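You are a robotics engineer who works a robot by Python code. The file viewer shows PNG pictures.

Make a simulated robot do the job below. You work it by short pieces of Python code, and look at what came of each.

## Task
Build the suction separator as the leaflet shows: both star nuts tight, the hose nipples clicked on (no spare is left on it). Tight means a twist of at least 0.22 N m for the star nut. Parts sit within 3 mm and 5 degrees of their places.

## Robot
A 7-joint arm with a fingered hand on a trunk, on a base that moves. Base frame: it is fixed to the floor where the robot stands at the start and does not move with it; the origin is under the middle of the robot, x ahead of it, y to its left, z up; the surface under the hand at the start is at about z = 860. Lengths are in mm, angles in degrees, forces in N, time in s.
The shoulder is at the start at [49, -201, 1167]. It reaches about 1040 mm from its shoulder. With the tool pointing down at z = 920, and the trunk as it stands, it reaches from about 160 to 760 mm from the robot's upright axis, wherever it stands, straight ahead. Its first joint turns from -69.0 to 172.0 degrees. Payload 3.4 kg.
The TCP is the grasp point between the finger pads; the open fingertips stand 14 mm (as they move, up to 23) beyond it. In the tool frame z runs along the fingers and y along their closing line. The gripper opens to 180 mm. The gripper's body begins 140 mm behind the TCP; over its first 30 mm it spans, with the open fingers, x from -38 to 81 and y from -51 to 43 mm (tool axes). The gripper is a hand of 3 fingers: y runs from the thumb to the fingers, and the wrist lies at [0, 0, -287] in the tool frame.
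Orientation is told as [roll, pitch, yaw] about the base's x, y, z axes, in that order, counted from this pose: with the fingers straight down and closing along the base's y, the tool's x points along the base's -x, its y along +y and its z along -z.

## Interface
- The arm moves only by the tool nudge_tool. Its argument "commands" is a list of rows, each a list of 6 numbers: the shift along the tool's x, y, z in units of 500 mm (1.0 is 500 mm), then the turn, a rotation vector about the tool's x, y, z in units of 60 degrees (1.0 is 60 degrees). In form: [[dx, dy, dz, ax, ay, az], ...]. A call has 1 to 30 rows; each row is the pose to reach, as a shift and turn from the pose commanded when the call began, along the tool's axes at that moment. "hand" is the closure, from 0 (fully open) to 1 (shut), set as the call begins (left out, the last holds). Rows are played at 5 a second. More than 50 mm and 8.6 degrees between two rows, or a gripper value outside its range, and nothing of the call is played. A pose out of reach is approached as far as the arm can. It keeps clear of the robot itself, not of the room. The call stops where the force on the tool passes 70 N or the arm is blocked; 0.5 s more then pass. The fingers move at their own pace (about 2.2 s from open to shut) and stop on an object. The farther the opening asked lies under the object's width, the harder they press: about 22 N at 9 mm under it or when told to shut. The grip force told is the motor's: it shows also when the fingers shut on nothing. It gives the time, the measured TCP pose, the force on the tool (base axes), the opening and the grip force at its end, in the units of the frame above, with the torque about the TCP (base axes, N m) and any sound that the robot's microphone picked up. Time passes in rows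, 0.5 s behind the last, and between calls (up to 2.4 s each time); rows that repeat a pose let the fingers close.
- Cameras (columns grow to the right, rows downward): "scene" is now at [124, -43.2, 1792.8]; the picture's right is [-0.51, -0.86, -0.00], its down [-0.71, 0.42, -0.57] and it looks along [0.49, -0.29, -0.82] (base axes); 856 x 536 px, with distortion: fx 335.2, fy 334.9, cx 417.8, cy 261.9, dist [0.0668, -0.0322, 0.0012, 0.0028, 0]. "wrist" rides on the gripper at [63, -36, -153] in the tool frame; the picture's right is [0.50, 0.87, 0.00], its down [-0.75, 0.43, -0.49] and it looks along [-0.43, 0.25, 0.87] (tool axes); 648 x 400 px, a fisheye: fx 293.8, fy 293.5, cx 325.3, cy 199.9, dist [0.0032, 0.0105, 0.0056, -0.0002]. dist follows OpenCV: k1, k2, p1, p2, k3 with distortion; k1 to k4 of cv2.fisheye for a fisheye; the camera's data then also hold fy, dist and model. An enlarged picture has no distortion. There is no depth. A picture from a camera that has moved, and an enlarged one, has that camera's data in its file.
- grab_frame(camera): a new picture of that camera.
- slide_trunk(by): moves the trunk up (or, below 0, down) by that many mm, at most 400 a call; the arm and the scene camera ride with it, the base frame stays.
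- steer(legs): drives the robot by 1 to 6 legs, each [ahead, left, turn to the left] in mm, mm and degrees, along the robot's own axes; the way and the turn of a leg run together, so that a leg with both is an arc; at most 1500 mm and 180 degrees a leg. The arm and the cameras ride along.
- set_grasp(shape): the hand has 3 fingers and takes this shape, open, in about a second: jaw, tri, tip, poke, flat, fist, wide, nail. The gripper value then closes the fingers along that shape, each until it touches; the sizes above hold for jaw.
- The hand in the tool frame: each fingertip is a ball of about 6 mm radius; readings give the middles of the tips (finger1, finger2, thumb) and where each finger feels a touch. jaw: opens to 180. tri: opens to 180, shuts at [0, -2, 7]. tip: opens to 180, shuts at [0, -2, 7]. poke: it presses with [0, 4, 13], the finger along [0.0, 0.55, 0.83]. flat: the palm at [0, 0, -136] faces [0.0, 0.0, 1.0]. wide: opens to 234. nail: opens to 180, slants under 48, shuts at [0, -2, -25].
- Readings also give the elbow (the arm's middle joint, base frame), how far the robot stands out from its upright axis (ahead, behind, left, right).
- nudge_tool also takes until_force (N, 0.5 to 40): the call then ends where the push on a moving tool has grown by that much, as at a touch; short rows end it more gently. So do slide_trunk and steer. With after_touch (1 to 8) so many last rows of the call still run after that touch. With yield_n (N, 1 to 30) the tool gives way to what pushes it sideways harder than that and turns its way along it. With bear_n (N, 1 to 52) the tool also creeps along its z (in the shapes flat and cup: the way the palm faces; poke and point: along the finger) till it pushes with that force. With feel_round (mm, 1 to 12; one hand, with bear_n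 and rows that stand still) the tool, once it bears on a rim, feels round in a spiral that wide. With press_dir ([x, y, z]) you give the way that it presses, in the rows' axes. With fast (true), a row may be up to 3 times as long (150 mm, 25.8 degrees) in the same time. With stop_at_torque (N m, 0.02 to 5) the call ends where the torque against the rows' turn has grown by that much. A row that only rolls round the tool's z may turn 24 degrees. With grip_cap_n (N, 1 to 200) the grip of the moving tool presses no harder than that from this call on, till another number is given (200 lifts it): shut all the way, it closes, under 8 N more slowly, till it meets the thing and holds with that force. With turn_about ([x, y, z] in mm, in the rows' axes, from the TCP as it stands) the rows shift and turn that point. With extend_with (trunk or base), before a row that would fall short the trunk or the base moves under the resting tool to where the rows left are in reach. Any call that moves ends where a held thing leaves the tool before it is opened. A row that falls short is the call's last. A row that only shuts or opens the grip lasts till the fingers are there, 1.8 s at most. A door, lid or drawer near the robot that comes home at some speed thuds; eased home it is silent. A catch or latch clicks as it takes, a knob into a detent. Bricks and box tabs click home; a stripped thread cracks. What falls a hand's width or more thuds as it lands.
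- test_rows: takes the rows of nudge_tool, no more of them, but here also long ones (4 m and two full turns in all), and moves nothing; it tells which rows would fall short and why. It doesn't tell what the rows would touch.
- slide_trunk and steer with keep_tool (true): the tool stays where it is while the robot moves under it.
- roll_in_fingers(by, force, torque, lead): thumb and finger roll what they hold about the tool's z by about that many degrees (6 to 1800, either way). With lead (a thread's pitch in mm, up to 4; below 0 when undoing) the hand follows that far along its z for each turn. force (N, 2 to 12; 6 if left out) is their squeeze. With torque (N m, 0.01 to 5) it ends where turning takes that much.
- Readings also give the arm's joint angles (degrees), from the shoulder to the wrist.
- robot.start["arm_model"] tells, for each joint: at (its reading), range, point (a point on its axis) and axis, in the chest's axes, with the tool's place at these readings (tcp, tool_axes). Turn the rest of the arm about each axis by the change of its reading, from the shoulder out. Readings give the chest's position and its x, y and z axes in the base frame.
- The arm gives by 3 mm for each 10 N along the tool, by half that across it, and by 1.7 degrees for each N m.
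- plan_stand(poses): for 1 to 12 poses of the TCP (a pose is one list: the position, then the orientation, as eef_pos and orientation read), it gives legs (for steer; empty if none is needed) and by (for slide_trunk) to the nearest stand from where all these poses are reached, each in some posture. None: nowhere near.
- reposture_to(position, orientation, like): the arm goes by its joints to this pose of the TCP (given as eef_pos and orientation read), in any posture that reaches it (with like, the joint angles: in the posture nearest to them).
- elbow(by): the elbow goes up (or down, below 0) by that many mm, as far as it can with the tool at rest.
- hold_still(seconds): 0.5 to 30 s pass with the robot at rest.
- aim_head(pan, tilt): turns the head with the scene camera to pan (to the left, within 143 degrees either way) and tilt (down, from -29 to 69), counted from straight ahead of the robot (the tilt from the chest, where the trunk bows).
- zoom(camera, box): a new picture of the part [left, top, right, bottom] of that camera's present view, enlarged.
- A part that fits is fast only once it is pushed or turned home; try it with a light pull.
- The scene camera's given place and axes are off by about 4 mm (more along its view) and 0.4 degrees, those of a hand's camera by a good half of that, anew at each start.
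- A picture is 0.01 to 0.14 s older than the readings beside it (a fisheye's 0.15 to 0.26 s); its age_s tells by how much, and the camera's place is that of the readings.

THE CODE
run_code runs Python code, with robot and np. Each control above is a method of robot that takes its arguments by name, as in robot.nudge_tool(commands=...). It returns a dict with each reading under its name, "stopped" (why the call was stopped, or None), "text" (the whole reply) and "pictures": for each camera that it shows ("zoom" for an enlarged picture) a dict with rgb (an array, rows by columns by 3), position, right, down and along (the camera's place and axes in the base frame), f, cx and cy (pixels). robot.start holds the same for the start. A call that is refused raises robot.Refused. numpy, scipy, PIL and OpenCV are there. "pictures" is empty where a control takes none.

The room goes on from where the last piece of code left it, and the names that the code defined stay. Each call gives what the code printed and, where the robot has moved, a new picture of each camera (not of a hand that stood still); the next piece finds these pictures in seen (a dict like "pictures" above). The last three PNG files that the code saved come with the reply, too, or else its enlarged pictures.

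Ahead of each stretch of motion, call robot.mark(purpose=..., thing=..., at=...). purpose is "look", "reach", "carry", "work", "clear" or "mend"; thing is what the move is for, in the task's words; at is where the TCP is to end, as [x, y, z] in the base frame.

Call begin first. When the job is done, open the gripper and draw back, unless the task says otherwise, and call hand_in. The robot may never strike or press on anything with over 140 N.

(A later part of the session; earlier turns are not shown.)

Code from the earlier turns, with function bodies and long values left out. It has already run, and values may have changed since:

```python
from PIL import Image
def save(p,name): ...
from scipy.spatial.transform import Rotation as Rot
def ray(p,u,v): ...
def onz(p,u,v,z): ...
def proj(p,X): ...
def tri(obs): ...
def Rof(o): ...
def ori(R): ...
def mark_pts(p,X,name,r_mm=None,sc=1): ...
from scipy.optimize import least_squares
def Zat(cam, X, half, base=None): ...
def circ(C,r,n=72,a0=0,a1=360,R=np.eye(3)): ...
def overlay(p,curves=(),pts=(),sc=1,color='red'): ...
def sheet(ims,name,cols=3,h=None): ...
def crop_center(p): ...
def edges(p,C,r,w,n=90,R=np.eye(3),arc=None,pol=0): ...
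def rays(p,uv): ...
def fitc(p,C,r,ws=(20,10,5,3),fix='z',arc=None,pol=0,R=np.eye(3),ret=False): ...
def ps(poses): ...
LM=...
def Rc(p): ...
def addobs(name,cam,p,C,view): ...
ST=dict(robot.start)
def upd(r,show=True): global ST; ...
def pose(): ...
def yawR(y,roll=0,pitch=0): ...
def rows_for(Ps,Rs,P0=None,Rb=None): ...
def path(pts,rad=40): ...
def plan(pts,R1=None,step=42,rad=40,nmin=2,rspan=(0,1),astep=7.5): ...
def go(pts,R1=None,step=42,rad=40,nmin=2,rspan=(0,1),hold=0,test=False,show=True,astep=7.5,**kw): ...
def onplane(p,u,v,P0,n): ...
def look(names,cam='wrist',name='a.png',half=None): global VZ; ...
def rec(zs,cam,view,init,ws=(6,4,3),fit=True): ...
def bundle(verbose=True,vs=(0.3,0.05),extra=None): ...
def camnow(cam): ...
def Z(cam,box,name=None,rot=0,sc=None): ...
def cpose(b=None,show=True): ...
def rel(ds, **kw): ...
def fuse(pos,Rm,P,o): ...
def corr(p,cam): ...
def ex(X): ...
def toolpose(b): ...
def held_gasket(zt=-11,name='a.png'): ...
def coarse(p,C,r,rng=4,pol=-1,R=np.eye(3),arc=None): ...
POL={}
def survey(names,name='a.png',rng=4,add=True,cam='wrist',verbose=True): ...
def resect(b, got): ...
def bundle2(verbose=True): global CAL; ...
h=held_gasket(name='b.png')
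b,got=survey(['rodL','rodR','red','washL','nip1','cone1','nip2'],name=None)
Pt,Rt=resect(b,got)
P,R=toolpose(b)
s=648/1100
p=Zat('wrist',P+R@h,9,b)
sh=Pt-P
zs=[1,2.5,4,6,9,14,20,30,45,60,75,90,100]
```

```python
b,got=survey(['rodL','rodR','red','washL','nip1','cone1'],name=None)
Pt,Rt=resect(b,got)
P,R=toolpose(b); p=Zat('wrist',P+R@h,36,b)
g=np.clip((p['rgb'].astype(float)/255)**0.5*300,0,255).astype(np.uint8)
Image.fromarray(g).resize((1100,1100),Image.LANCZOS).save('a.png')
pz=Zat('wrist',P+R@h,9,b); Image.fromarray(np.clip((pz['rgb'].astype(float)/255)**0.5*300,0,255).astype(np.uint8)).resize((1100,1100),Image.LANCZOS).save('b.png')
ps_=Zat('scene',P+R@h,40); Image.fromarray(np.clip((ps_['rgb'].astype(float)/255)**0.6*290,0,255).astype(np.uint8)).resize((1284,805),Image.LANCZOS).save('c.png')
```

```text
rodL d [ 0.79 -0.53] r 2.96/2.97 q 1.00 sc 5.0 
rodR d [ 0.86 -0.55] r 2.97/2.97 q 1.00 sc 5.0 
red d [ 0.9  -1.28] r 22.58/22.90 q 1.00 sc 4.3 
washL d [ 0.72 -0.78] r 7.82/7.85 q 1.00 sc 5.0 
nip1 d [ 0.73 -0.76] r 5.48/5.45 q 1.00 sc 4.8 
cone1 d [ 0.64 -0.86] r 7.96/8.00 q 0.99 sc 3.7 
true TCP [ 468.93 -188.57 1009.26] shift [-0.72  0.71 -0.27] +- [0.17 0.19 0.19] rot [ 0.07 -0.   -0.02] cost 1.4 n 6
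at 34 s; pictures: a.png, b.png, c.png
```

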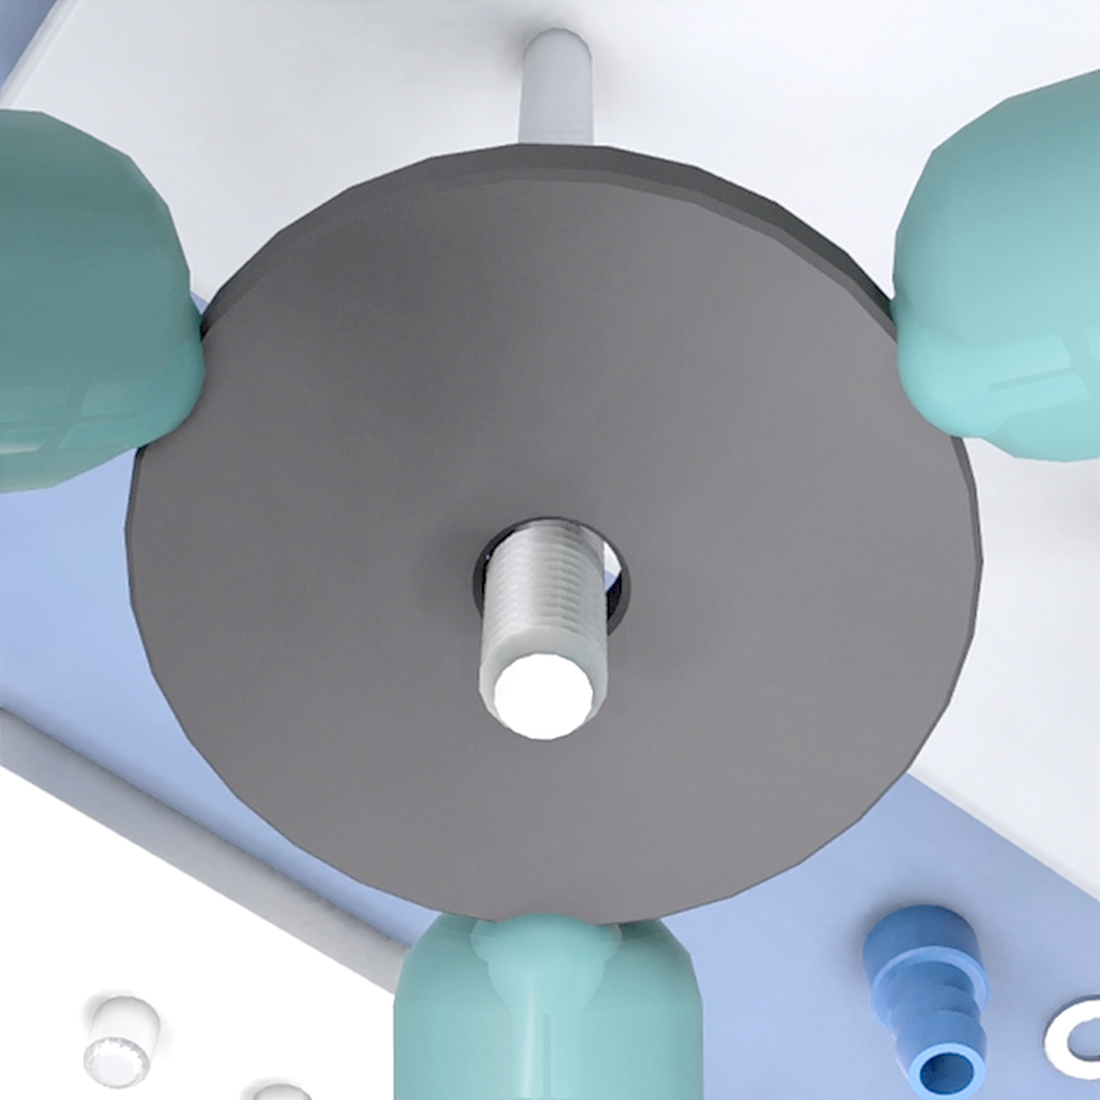

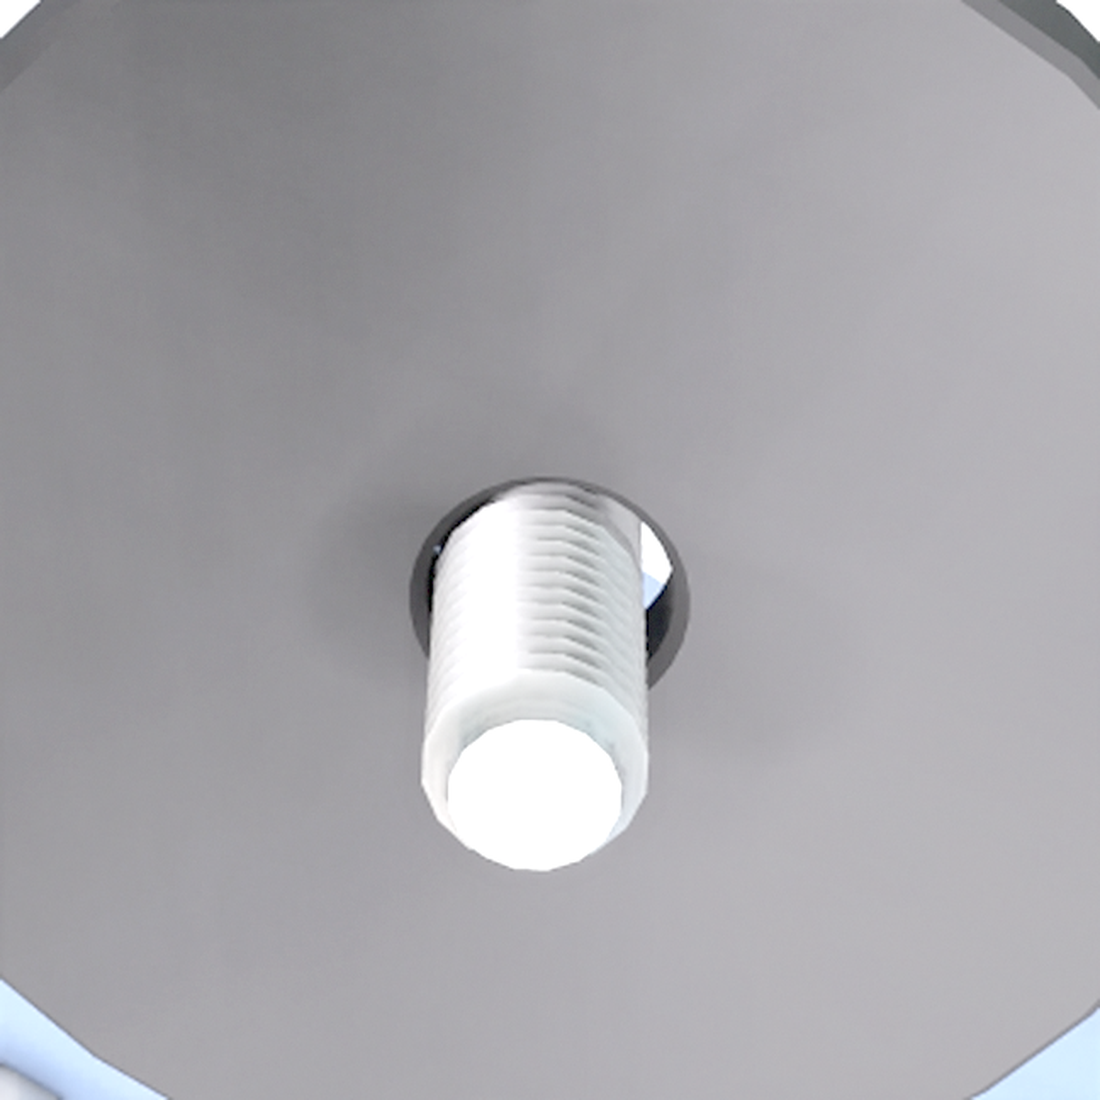

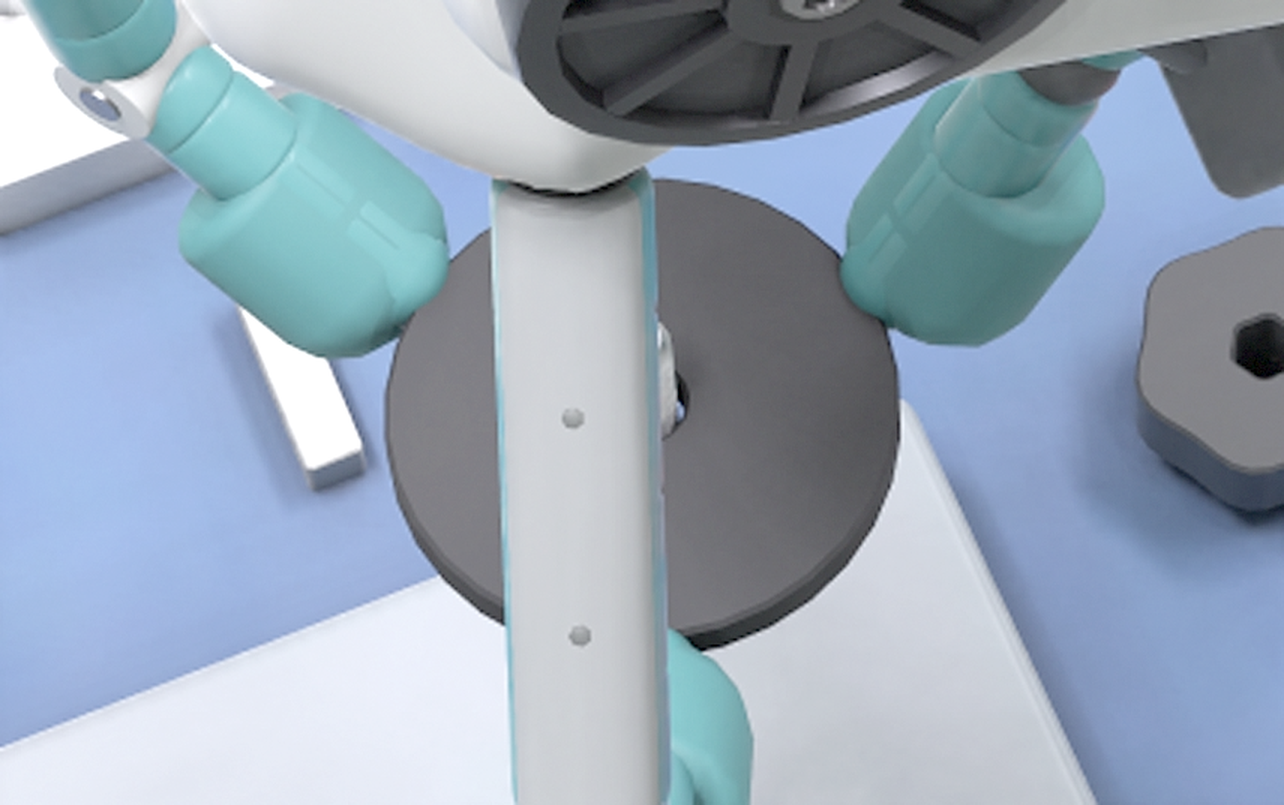

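```python
def fit5(p,uv,C,r,R=np.eye(3)):
    d=rays(p,np.array(uv,float)); o=p['position']; C=np.array(C,float)
    def un(x): return C+x[:3],Rot.from_rotvec(np.radians([x[3],x[4],0])).as_matrix()@R
    def res(x):
        c,Rr=un(x); t=((c-o)@Rr[:,2])/(d@Rr[:,2]); return np.linalg.norm(o+d*t[:,None]-c,axis=1)-r
    s=least_squares(res,np.zeros(5),loss='cauchy',f_scale=.1); c,Rr=un(s.x)
    return c,Rr,s.x[3:],np.median(np.abs(s.fun))
pg=dict(p); pg['rgb']=g; pg.pop('_g',None)
uv=np.array([(210,345),(240,285),(290,236),(355,200),(440,184),(520,180),(610,182),(700,203),(775,237),(845,288),(890,345),(958,440),(975,510),(977,570),(965,650),(935,735),(865,816),(795,866),(725,899),(650,919),(470,917),(370,880),(300,838),(240,783),(185,715),(143,625),(132,530),(142,455)])*648/1100
c,Rr,tl,m=fit5(p,uv,P+R@h,27.85); print(c-P,tl,m)
for w in (3,2):
    e_=edges(pg,c,27.85,w,R=Rr,pol=-1); c,Rr,tl,m=fit5(p,e_,c,27.85); print(c-P,tl,m,len(e_))
print('centre - rod',c+(Pt-P)-LM['rodR'][0])
e_=edges(pg,c,5.3,3,R=Rr,pol=1); Ch,rh,q=fitc(pg,c,5.3,ws=(4,2),pol=1,R=Rr); print(Ch+(Pt-P)-LM['rodR'][0],rh,q)
overlay(pg,[circ(c,27.85,R=Rr),circ(Ch,rh,R=Rr)],sc=1.6).save('a.png')
pz2=Zat('wrist',[468.2,-191.2,905]-(Pt-P),14,b); overlay(pz2,[circ(LM['rodR'][0]-(Pt-P)-[0,0,150],4)]).save('b.png')
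```

```text
[-1.4  -2.52 14.86] [3.13 2.98] 0.07889982821511587
[-0.96 -2.3  14.19] [1.74 2.15] 0.03990397428599124 46
[-0.93 -2.23 14.05] [1.09 2.16] 0.033612133042529635 64
centre - rod [ -0.16   0.38 -14.76]
[ -0.13   0.42 -14.76] 5.2776126324622 0.9571428571428572
at 34 s; pictures: a.png, b.png
```

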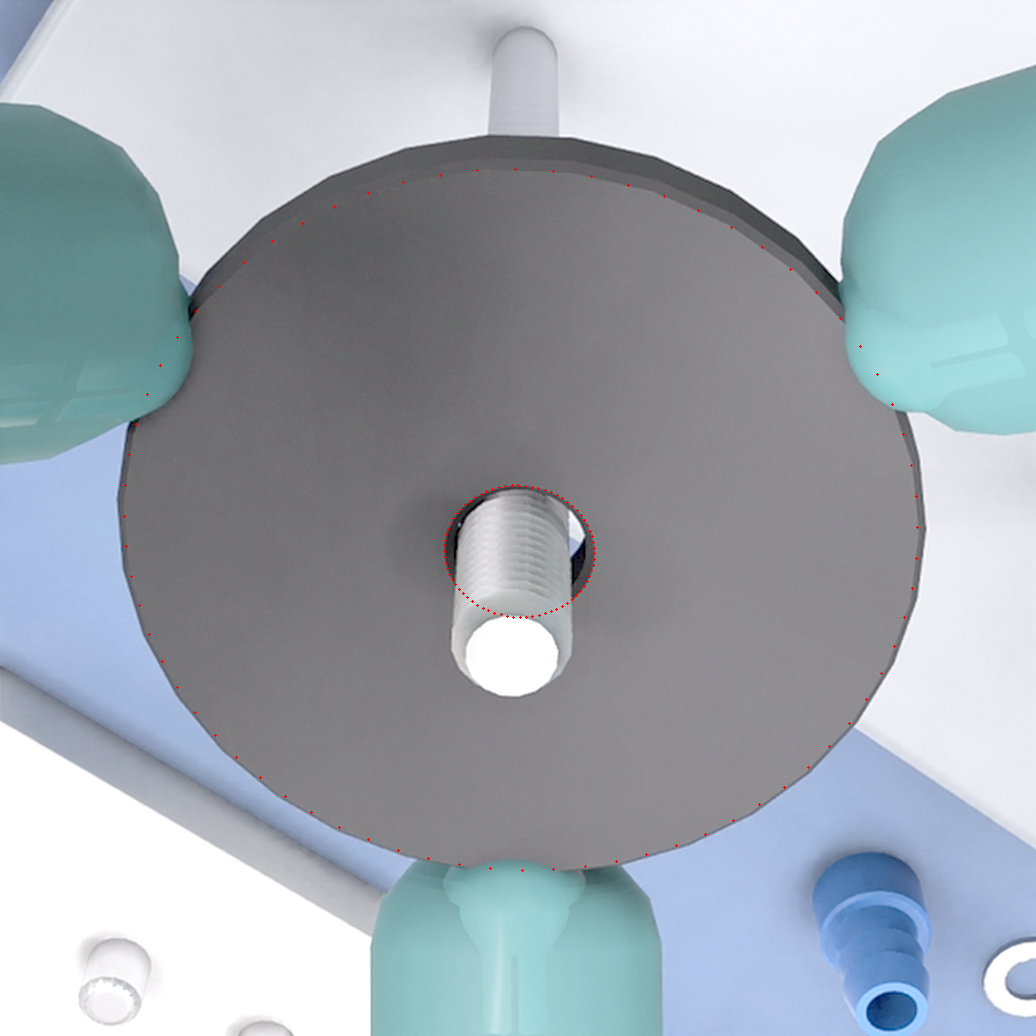

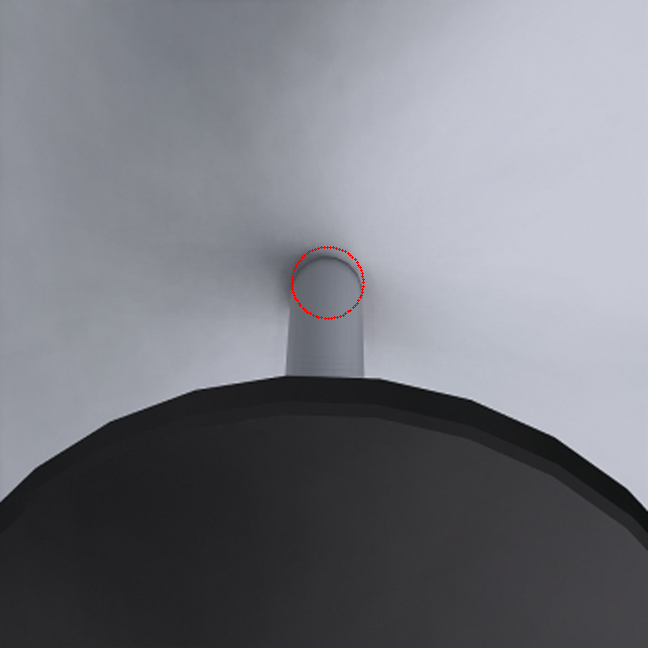

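```python
ex_,ey_=0.35,-0.6
zs=[-0.7,-0.7,0.5,2,4,7,11,16,25,40,55,70,85,98]
r=rel([[ex_,ey_,-z] for z in zs],until_force=3)
```

```text
t: 38.9
eef_pos: [469.4, -189.5, 912.6]
orientation: [-0.1, 0.0, 0.0]
contact_force: [0.3, 1.9, 1.1]
torque: [0.0, -0.01, 0.01]
finger_gap: 57.4
grip_force: 4.2
fingertips: [[28.9, 14.7, -13.3], [-27.8, 16.0, -12.8], [-0.4, -31.7, -11.2]]
touch: [[24.4, 13.3, -12.7], [-24.9, 13.1, -13.2], [-1.1, -28.1, -11.8]]
joint angles: [98.0, 56.9, -86.6, 132.9, 94.6, -93.4, -13.8]
joints allow a turn about the tool's z of: [180.0, -150.0]
robot x, y, heading: [-1.1, 1.8, 0.0]
chest position: [31.7, -6.0, 1168.4]
at 39 s; pictures: scene, wrist
```

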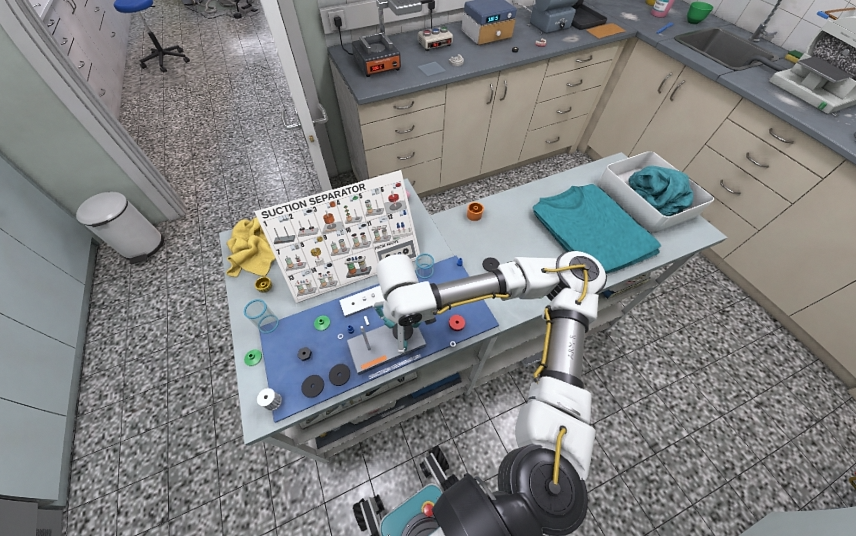

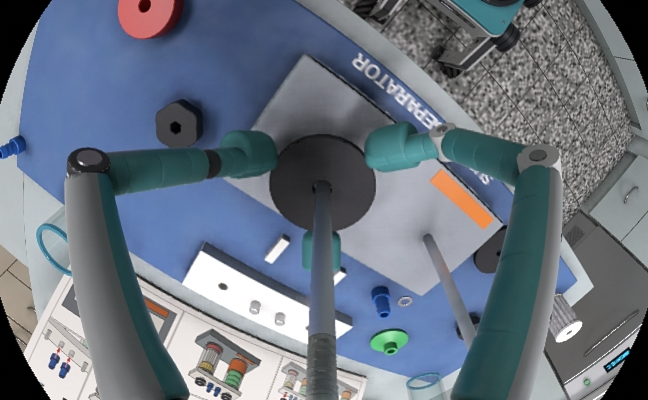

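```python
LM['g4']=(np.array([553,-565,870.6]),28.3);POL['g4']=1
LM['org']=(np.array([757,-651,908]),28.3);POL['org']=1
b=camnow('scene')
p=Zat('scene',LM['g4'][0],60,b); C,sc=coarse(p,*LM['g4'],rng=20,pol=1); C,r_,q=fitc(p,C,28.4,pol=1,ws=(6,3)); print(C,r_,q)
LM['g4']=(C,28.3)
overlay(p,[circ(C,r_)]).save('a.png')
b,got=survey(['rodL','red','washL','nip1','cone1'],name=None)
Pt,Rt=resect(b,got)
p=Zat('wrist',[480.4,-91.9,895]-(Pt-toolpose(b)[0]),14,b); overlay(p,[circ(np.r_[LM['rodL'][0][:2],z]-(Pt-toolpose(b)[0]),4) for z in (892,)]).save('b.png')
```

```text
[ 545.32 -564.48  870.6 ] 28.228109562103143 0.8727272727272727
washL d [-0.17  0.09] r 7.85/7.85 q 1.00 sc 5.0 
nip1 d [-0.28  0.06] r 5.45/5.45 q 0.99 sc 4.0 
cone1 d [-0.64 -0.14] r 7.94/8.00 q 1.00 sc 3.5 
true TCP [ 469.42 -189.89  912.91] shift [-0.02 -0.36  0.32] +- [0.64 0.66 0.68] rot [ 0.   -0.01 -0.01] cost 0.3 n 3
at 39 s; pictures: a.png, b.png
```

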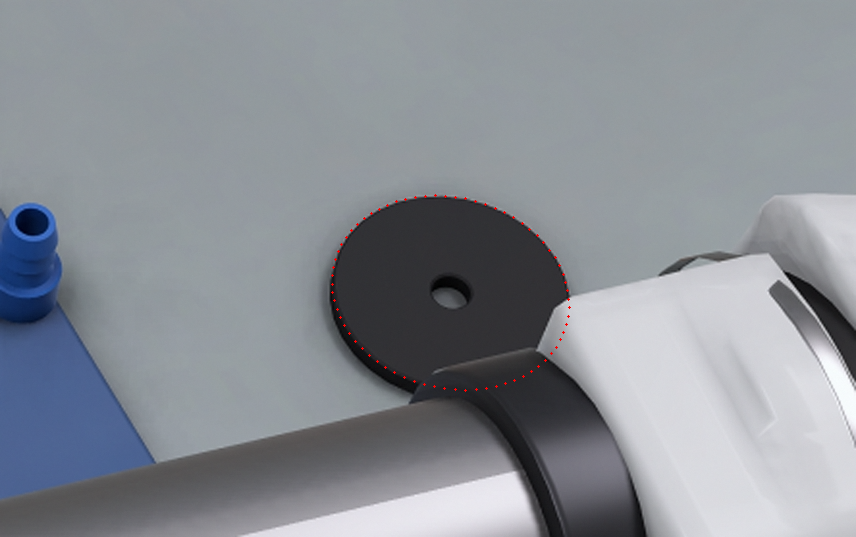

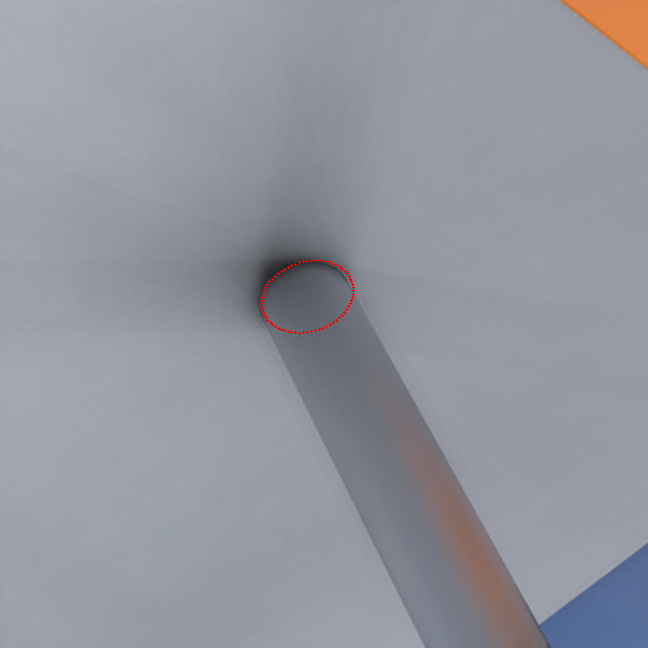

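```python
robot.mark(purpose='clear',thing='gasket',at=[469.4,-189.5,1060])
r=rel([[0,0,-2],[0,0,-4]],show=False)
P,R=pose()
r=rel([[0,0,z] for z in (0,0,4,20,55,95,130,150)],hand=0.645)
p=Zat('wrist',[468.2,-191.2,900],45); save(p,'a.png')
```

```text
t: 42.3
eef_pos: [469.7, -191.0, 1057.9]
orientation: [0.0, -0.1, 0.0]
contact_force: [-0.3, -0.2, 0.6]
torque: [-0.01, 0.0, -0.01]
finger_gap: 63.7
grip_force: 0.0
fingertips: [[32.8, 19.0, -4.2], [-33.0, 19.4, -3.3], [-0.6, -37.9, -3.9]]
joint angles: [110.2, 53.5, -76.5, 125.5, 112.4, -105.2, -13.9]
joints allow a turn about the tool's z of: [190.0, -160.0]
robot x, y, heading: [-1.1, 1.8, 0.0]
chest position: [31.0, -4.3, 1172.4]
at 42 s; pictures: scene, wrist, a.png
```

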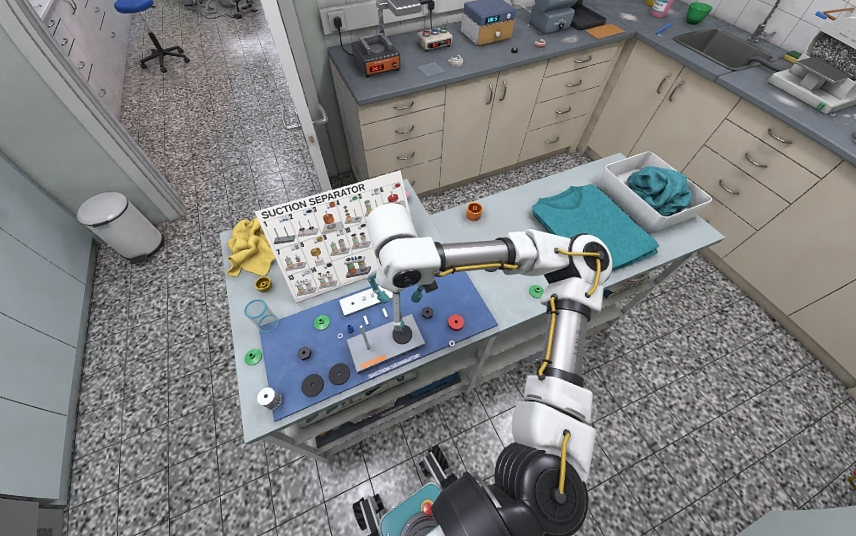

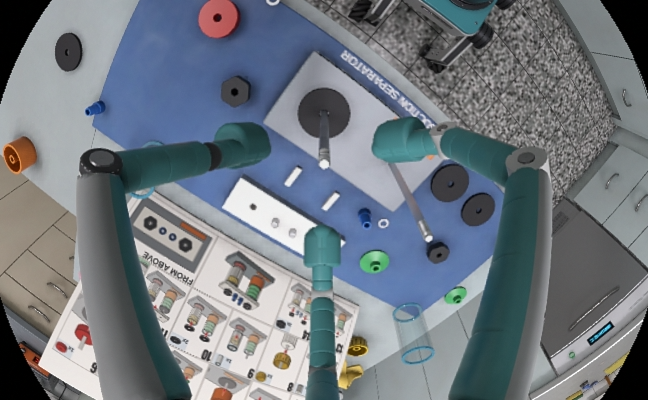

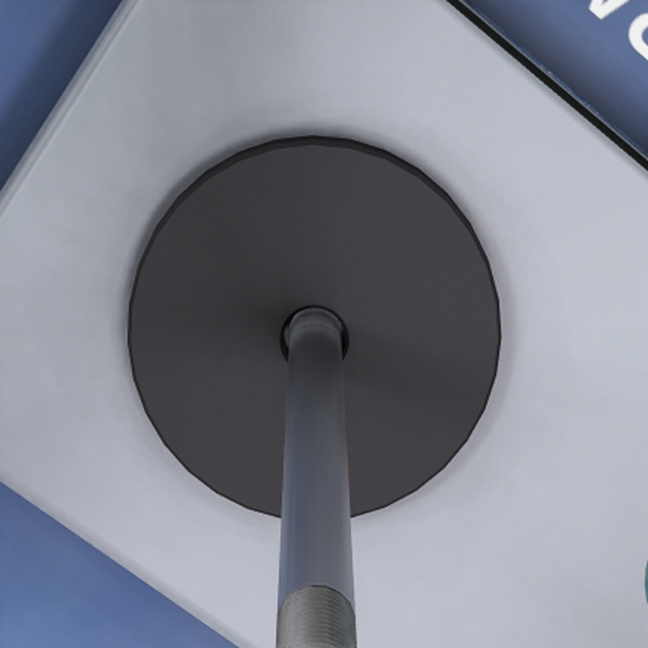

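```python
LM['red']=(LM['red'][0],22.6)
b,got=survey(['rodL','rodR','red','washL','nip1','cone1','nip2'],name=None,verbose=False)
Pt,Rt=resect(b,got)
p=Zat('wrist',[468.2,-191.2,900],45,b); C,r_,q=fitc(p,[468.2,-191.2,898],28.4,pol=1,ws=(8,4,2)); print(C+Pt-toolpose(b)[0],r_,q)
tgt=np.array([545.3,-564.5,888])
robot.mark(purpose='reach',thing='gasket',at=[545.3,-564.5,861])
r=go([[490,-300,1060],[545.3,-564.5,960],tgt],yawR(0),rad=90,hand=0.672)
def locate_gasket(C0,name='a.png',rng=8):
    b=camnow('wrist'); p=Zat('wrist',C0,38,b)
    C,sc=coarse(p,C0,28.4,rng=rng,pol=1); Co,ro,qo=fitc(p,C,28.4,ws=(6,3,2),pol=1); Ch,rh,q=fitc(p,Co,5.3,ws=(5,3,2),pol=1)
    P,R=toolpose(b); print('gasket',Co,Ch,'r',round(ro,2),round(rh,2),'rel',Ch-P)
    overlay(p,[circ(Co,ro),circ(Ch,rh)]).save(name); return Ch-P
d=locate_gasket(LM['g4'][0])
```

```text
true TCP [ 469.47 -190.5  1057.69] shift [-0.61  0.45 -0.33] +- [0.18 0.22 0.24] rot [ 0.09  0.   -0.02] cost 2.1 n 6
[ 467.98 -191.78  897.67] 28.4855246659002 0.7441860465116279
t: 45.6
eef_pos: [545.7, -563.0, 886.8]
orientation: [0.0, 0.0, 0.0]
contact_force: [-1.3, 0.3, -0.1]
torque: [-0.03, 0.01, 0.01]
finger_gap: 59.0
grip_force: 0.0
fingertips: [[30.6, 18.4, -9.0], [-31.1, 17.9, -9.6], [0.0, -35.9, -9.6]]
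joint angles: [94.6, 75.8, -87.2, 93.0, 89.5, -91.9, -72.8]
joints allow a turn about the tool's z of: [240.0, -90.0]
robot x, y, heading: [-1.1, 1.8, 0.0]
chest position: [32.5, -8.0, 1169.0]
gasket [ 544.88 -569.55  870.6 ] [ 545.23 -569.67  870.6 ] r 27.86 4.71 rel [ -0.55  -6.83 -16.39]
at 46 s; pictures: scene, wrist, a.png
```

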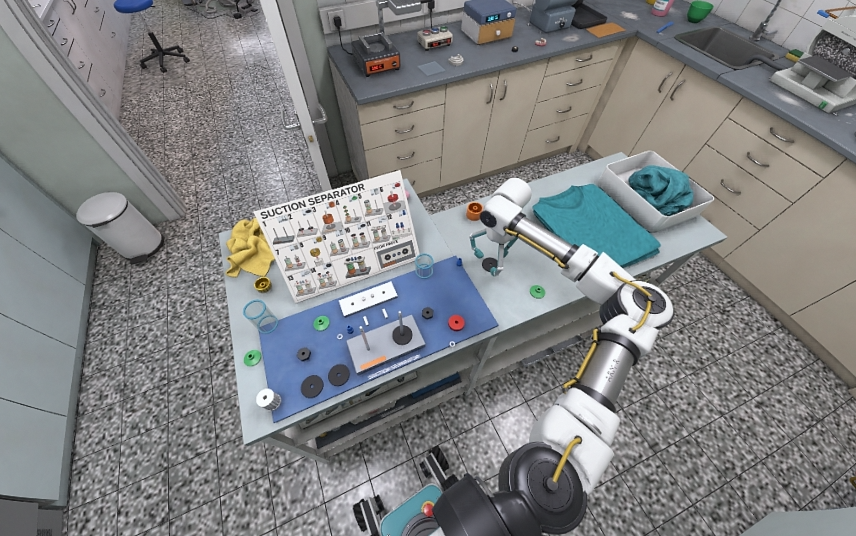

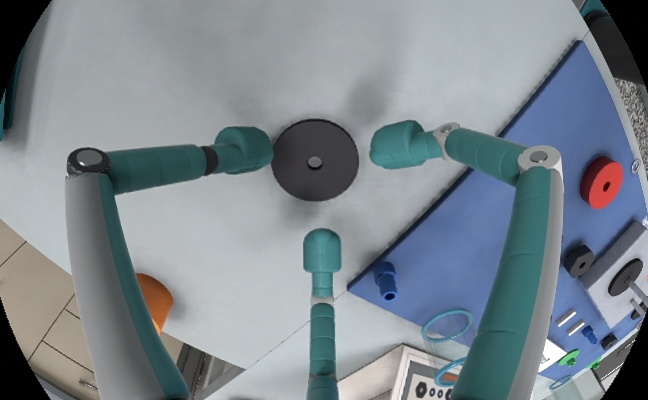

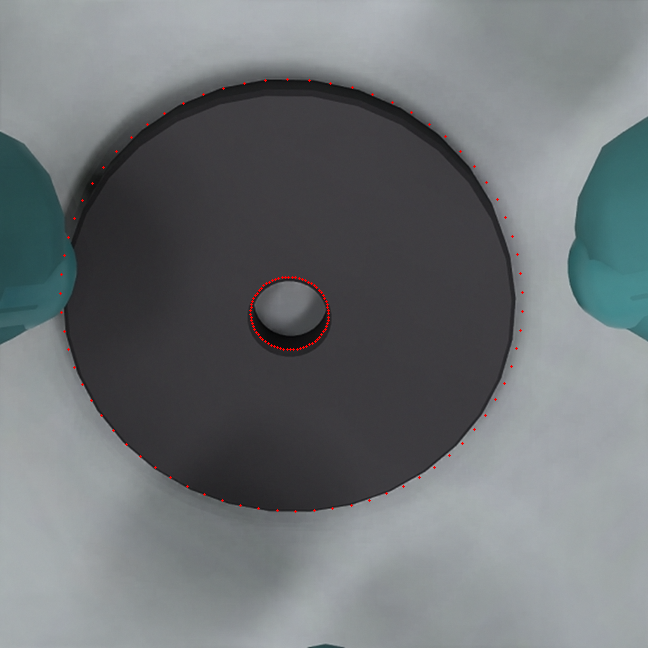

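```python
def fardir(p,C):
    d=np.array(C)-p['position']; return np.degrees(np.arctan2(d[1],d[0]))
def fit_depth(p,C0,r,pol,zr=8,rng=8,span=105,ws=(5,3,2)):
    # circle of known radius: search depth and place, using the far half of the rim
    o=p['position']; best=None
    for dz in np.arange(-zr,zr+.1,1.5):
        C=o+(np.array(C0)-o)*(C0[2]+dz-o[2])/(C0[2]-o[2]); C,sc=coarse(p,C,r,rng=rng,pol=pol)
        if best is None or sc>best[0]: best=(sc,C)
    C=best[1]; a=fardir(p,C)
    C,rr,q=fitc(p,C,r,ws=ws,pol=pol,arc=(a-span,a+span) if span<180 else None)
    return o+(C-o)*r/rr,q
def locate_gasket(C0,name='a.png',rng=8,zr=8):
    b=camnow('wrist'); p=Zat('wrist',C0,38,b)
    Co,q=fit_depth(p,np.array(C0,float),28.41,1,zr,rng)
    Co=Co+[0,0,0.3]
    g=dict(p); g['rgb']=np.clip((p['rgb'].astype(float)/255)**0.5*300,0,255).astype(np.uint8); g.pop('_g',None)
    P,R=toolpose(b); print('gasket',Co,round(q,2),'rel',Co-P,'tool',R.T@(Co-P))
    overlay(g,[circ(Co-[0,0,.3],28.41),circ(Co+[0,0,.3],5.28)]).save(name); return Co-P
d=locate_gasket([547,-568,865])
b,got=survey(['red','nip2'],name=None,add=True)
```

```text
gasket [ 548.06 -568.39  864.14] 0.94 rel [  2.28  -5.54 -22.85] tool [-2.32 -5.53 22.85]
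red d [ 0.39 -3.51] r 22.37/22.60 q 1.00 sc 2.1 
nip2 d [-1.26 -1.82] r 5.43/5.40 q 0.95 sc 3.2
at 46 s; pictures: a.png
```

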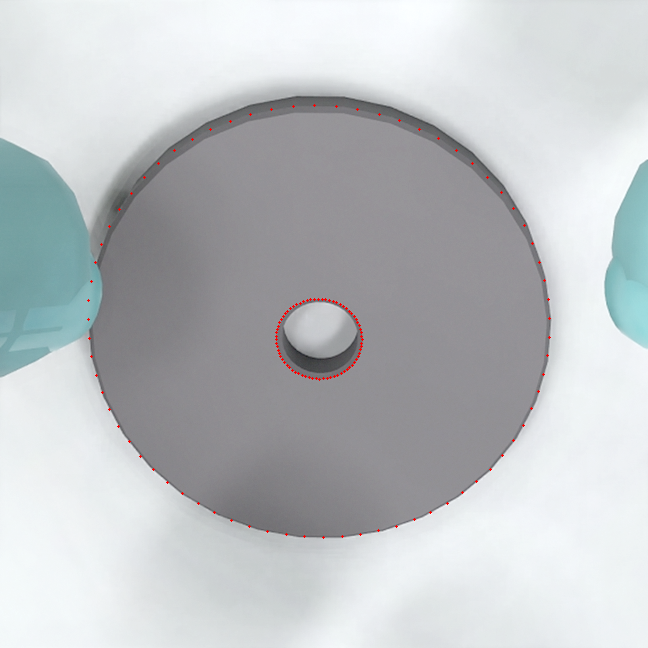

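```python
GC=np.array([0.7,-1.8,0])
P,R=pose(); e=d-R@GC
zs=[3,8,14,20,25,28,30,32,33.5,35,36.5]
r=rel([[e[0]*min(1,(i+1)/2),e[1]*min(1,(i+1)/2),-z] for i,z in enumerate(zs)],until_force=11)
P,R=pose(); tips=np.array(ST['fingertips'])@R.T+P
p=Z('wrist',[240,110,410,270]); save(p,'a.png')
```

```text
t: 48.2
eef_pos: [549.0, -567.3, 856.6]
orientation: [-0.3, -0.3, -0.2]
contact_force: [-0.2, -0.3, 11.1]
torque: [-0.07, 0.06, -0.01]
finger_gap: 58.8
grip_force: 0.0
fingertips: [[31.0, 18.0, -11.7], [-31.1, 17.9, -9.6], [0.0, -35.9, -9.6]]
touch: [[29.4, 17.4, -3.5], [-29.6, 18.3, -3.2], [1.0, -37.5, -2.9]]
joint angles: [91.3, 75.4, -87.9, 91.8, 88.2, -87.9, -73.5]
joints allow a turn about the tool's z of: [240.0, -90.0]
robot x, y, heading: [-1.1, 1.8, 0.0]
chest position: [31.0, -6.3, 1168.6]
at 48 s; pictures: scene, wrist, a.png
```

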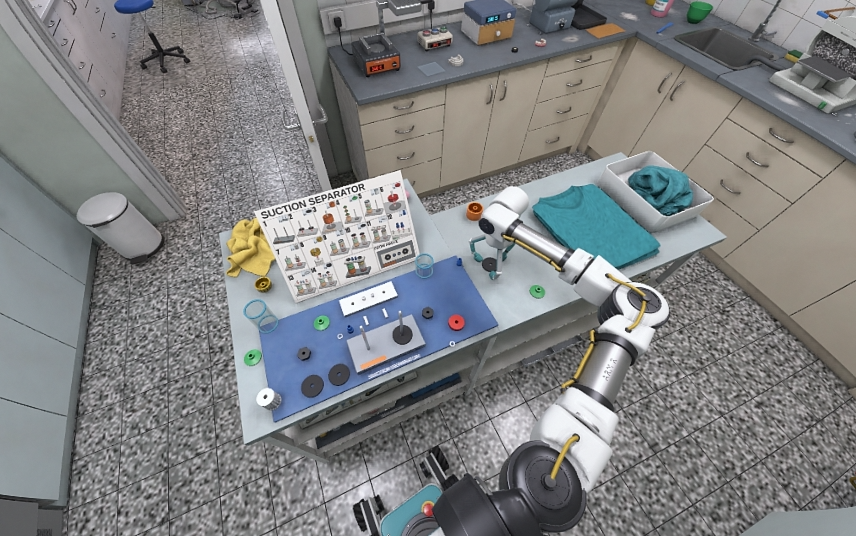

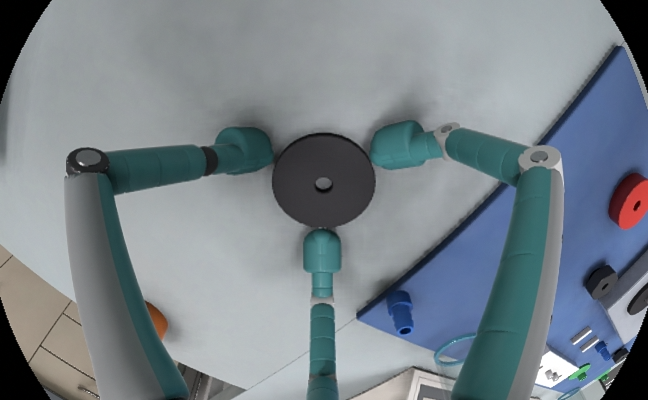

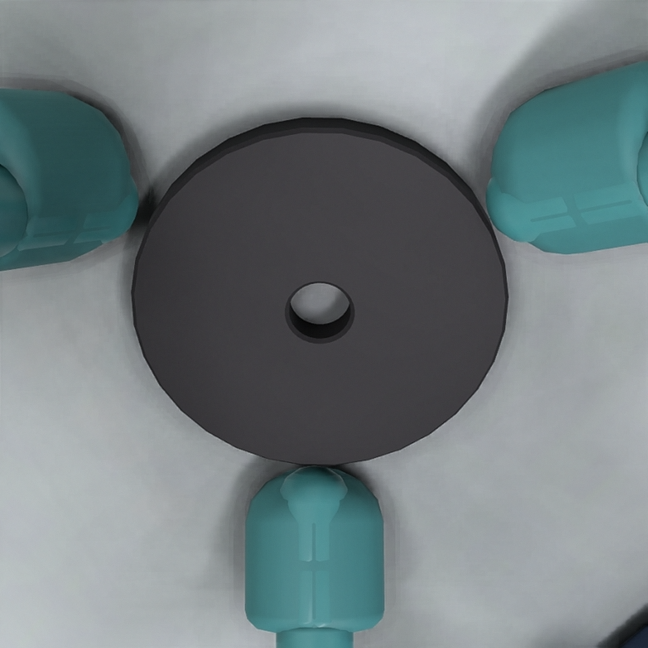

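```python
r=rel([[0,0,-0.3]]*2,hand=0.697,grip_cap_n=4)
if r['grip_force']>2:
    robot.mark(purpose='carry',thing='gasket',at=[480.4,-91.9,1040])
    r=rel([[0,0,z] for z in (2,5,9,15,25,40)])
    h=held_gasket()
```

```text
t: 48.9
eef_pos: [548.8, -567.3, 855.3]
orientation: [-0.2, -0.3, -0.1]
contact_force: [0.3, -0.5, 5.9]
torque: [-0.07, 0.03, 0.01]
finger_gap: 57.9
grip_force: 3.8
fingertips: [[28.3, 16.1, -12.0], [-28.6, 16.1, -11.6], [-0.7, -32.7, -12.0]]
touch: [[24.7, 15.0, -7.9], [-25.3, 13.5, -8.9], [0.2, -31.8, -6.7]]
joint angles: [91.2, 75.3, -87.9, 91.5, 88.3, -87.8, -73.8]
joints allow a turn about the tool's z of: [240.0, -90.0]
robot x, y, heading: [-1.2, 1.8, 0.0]
chest position: [31.1, -6.3, 1168.5]
t: 50.6
eef_pos: [547.8, -567.7, 891.0]
orientation: [-0.1, 0.1, 0.0]
contact_force: [0.4, 0.6, 0.2]
torque: [0.0, -0.02, -0.03]
finger_gap: 57.9
grip_force: 4.0
fingertips: [[28.3, 16.1, -12.0], [-28.6, 16.1, -11.6], [-0.7, -32.7, -12.0]]
touch: [[24.1, 14.2, -11.2], [-25.3, 12.8, -11.0], [-1.3, -28.2, -9.6]]
joint angles: [93.7, 75.4, -85.4, 91.9, 89.2, -92.8, -73.6]
joints allow a turn about the tool's z of: [240.0, -90.0]
robot x, y, heading: [-1.1, 1.8, 0.0]
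chest position: [32.1, -7.0, 1168.9]
hole [ 1.27 -2.39 -9.87] 5.31 1.0 outer [ 1.49 -2.47 -9.87] 28.17 0.93
at 51 s; pictures: scene, wrist, a.png
```

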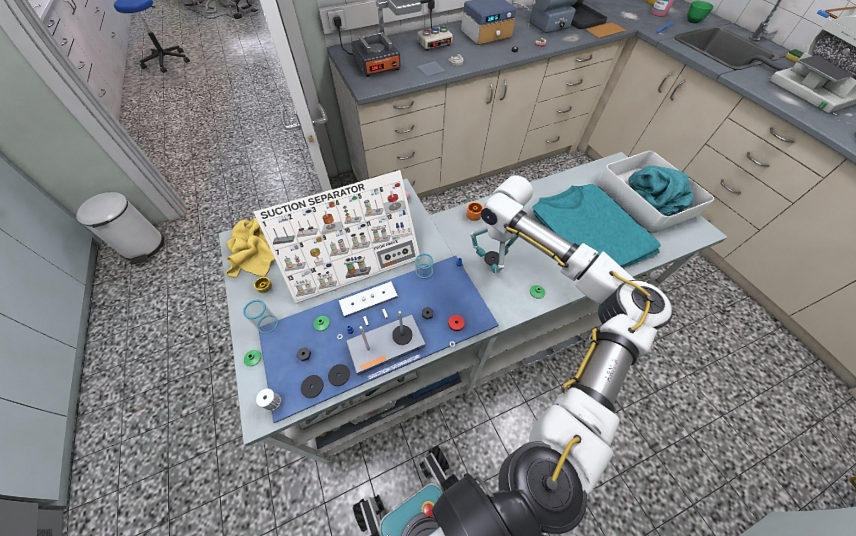

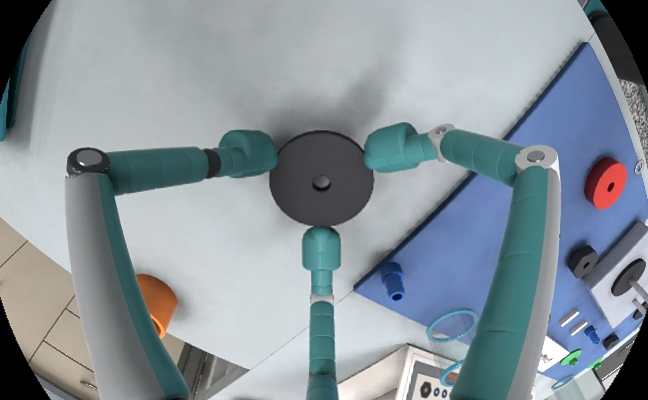

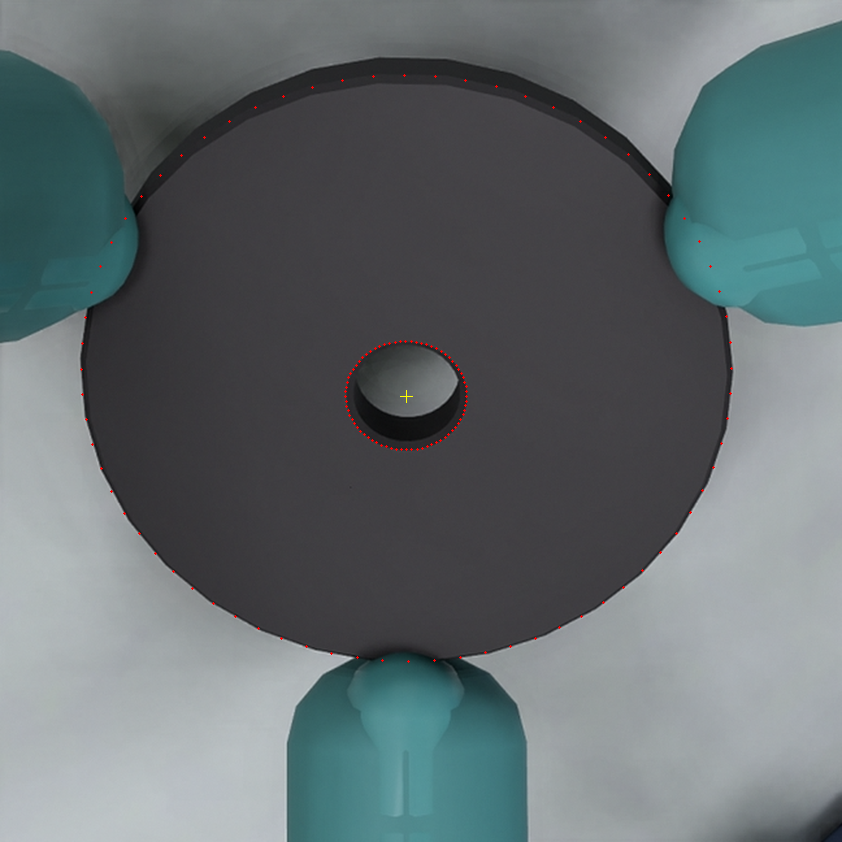

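```python
def held_gasket(zt=-10,name='a.png'):
    b=camnow('wrist'); P,R=toolpose(b)
    p=Zat('wrist',P+R@[1,-2,zt],36,b); C=P+R@[1,-2,zt]; o=p['position']
    C,sc=coarse(p,C,28.4,rng=3,pol=1); a=fardir(p,C)
    Co,ro,qo=fitc(p,C,28.4,ws=(6,4,2),pol=1,arc=(a-112,a+112)); Co=o+(Co-o)*28.41/ro
    Ch,r,q=fitc(p,Co+[0,0,.6],5.28,ws=(5,3,2),pol=1)
    print('hole',R.T@(Ch-P),round(r,2),round(q,2),'outer',R.T@(Co-P),round(qo,2))
    overlay(p,[circ(Ch,r),circ(Co,28.41)],[Ch],sc=1.3).save(name)
    if q>0.85 and abs(r-5.28)<0.15: return R.T@(np.r_[(Ch[:2]+Co[:2])/2,Ch[2]]-P)
    return R.T@(Co+[0,0,.6]-P)
h=held_gasket()
R1=yawR(-40)
tgt=LM['rodL'][0]+[0,0,6+5]-R1@h
P,R=pose()
r=go([[P[0]-10,P[1]+20,980],[510,-370,1075],[tgt[0],tgt[1],1075],tgt],R1,step=40,rad=45)
b,got=survey(['rodR','red','washL','nip1','cone1','nip2','cone2','filt','washR'],name='c.png')
Pt,Rt=resect(b,got)
h=held_gasket(); print('hole-rod',Pt+Rt@h-LM['rodL'][0])
```

```text
hole [  1.51  -2.53 -10.41] 5.29 1.0 outer [ 1.46 -2.47 -9.81] 0.93
t: 54.6
eef_pos: [482.7, -89.3, 1039.5]
orientation: [0.0, 0.0, -39.8]
contact_force: [-0.3, -0.5, 0.1]
torque: [-0.01, 0.0, 0.0]
finger_gap: 57.7
grip_force: 3.6
fingertips: [[27.8, 16.4, -13.4], [-28.6, 16.1, -11.6], [-0.1, -32.3, -12.0]]
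touch: [[23.3, 13.8, -11.1], [-24.9, 13.0, -9.8], [-1.4, -28.0, -9.4]]
joint angles: [114.4, 40.1, -84.6, 121.9, 111.7, -97.1, 33.6]
joints allow a turn about the tool's z of: [170.0, -210.0]
robot x, y, heading: [-1.1, 1.7, 0.0]
chest position: [32.1, -4.9, 1169.9]
rodR d [ 3.69 -5.5 ] r 3.21/2.97 q 0.76 sc 0.6 REJ
red d [0.36 3.7 ] r 22.39/22.60 q 1.00 sc 4.8 
washL d [-0.19  1.83] r 7.64/7.85 q 0.88 sc 2.6 REJ
cone1 d [-0.8  1.6] r 7.92/8.00 q 1.00 sc 4.5 
filt d [0.09 0.19] r 20.29/20.40 q 1.00 sc 5.0 
washR d [-2.51  5.63] r 8.16/8.00 q 0.94 sc 0.6 REJ
true TCP [ 482.64  -91.18 1041.56] shift [-0.51 -1.89  1.85] +- [0.34 0.46 0.25] rot [-0.02  0.    0.01] cost 2.4 n 3
hole [  0.96  -2.27 -10.27] 5.27 0.99 outer [ 1.15 -2.34 -9.67] 0.94
hole-rod [-0.03 -0.41 13.84]
at 55 s; pictures: scene, wrist, c.png, a.png
```

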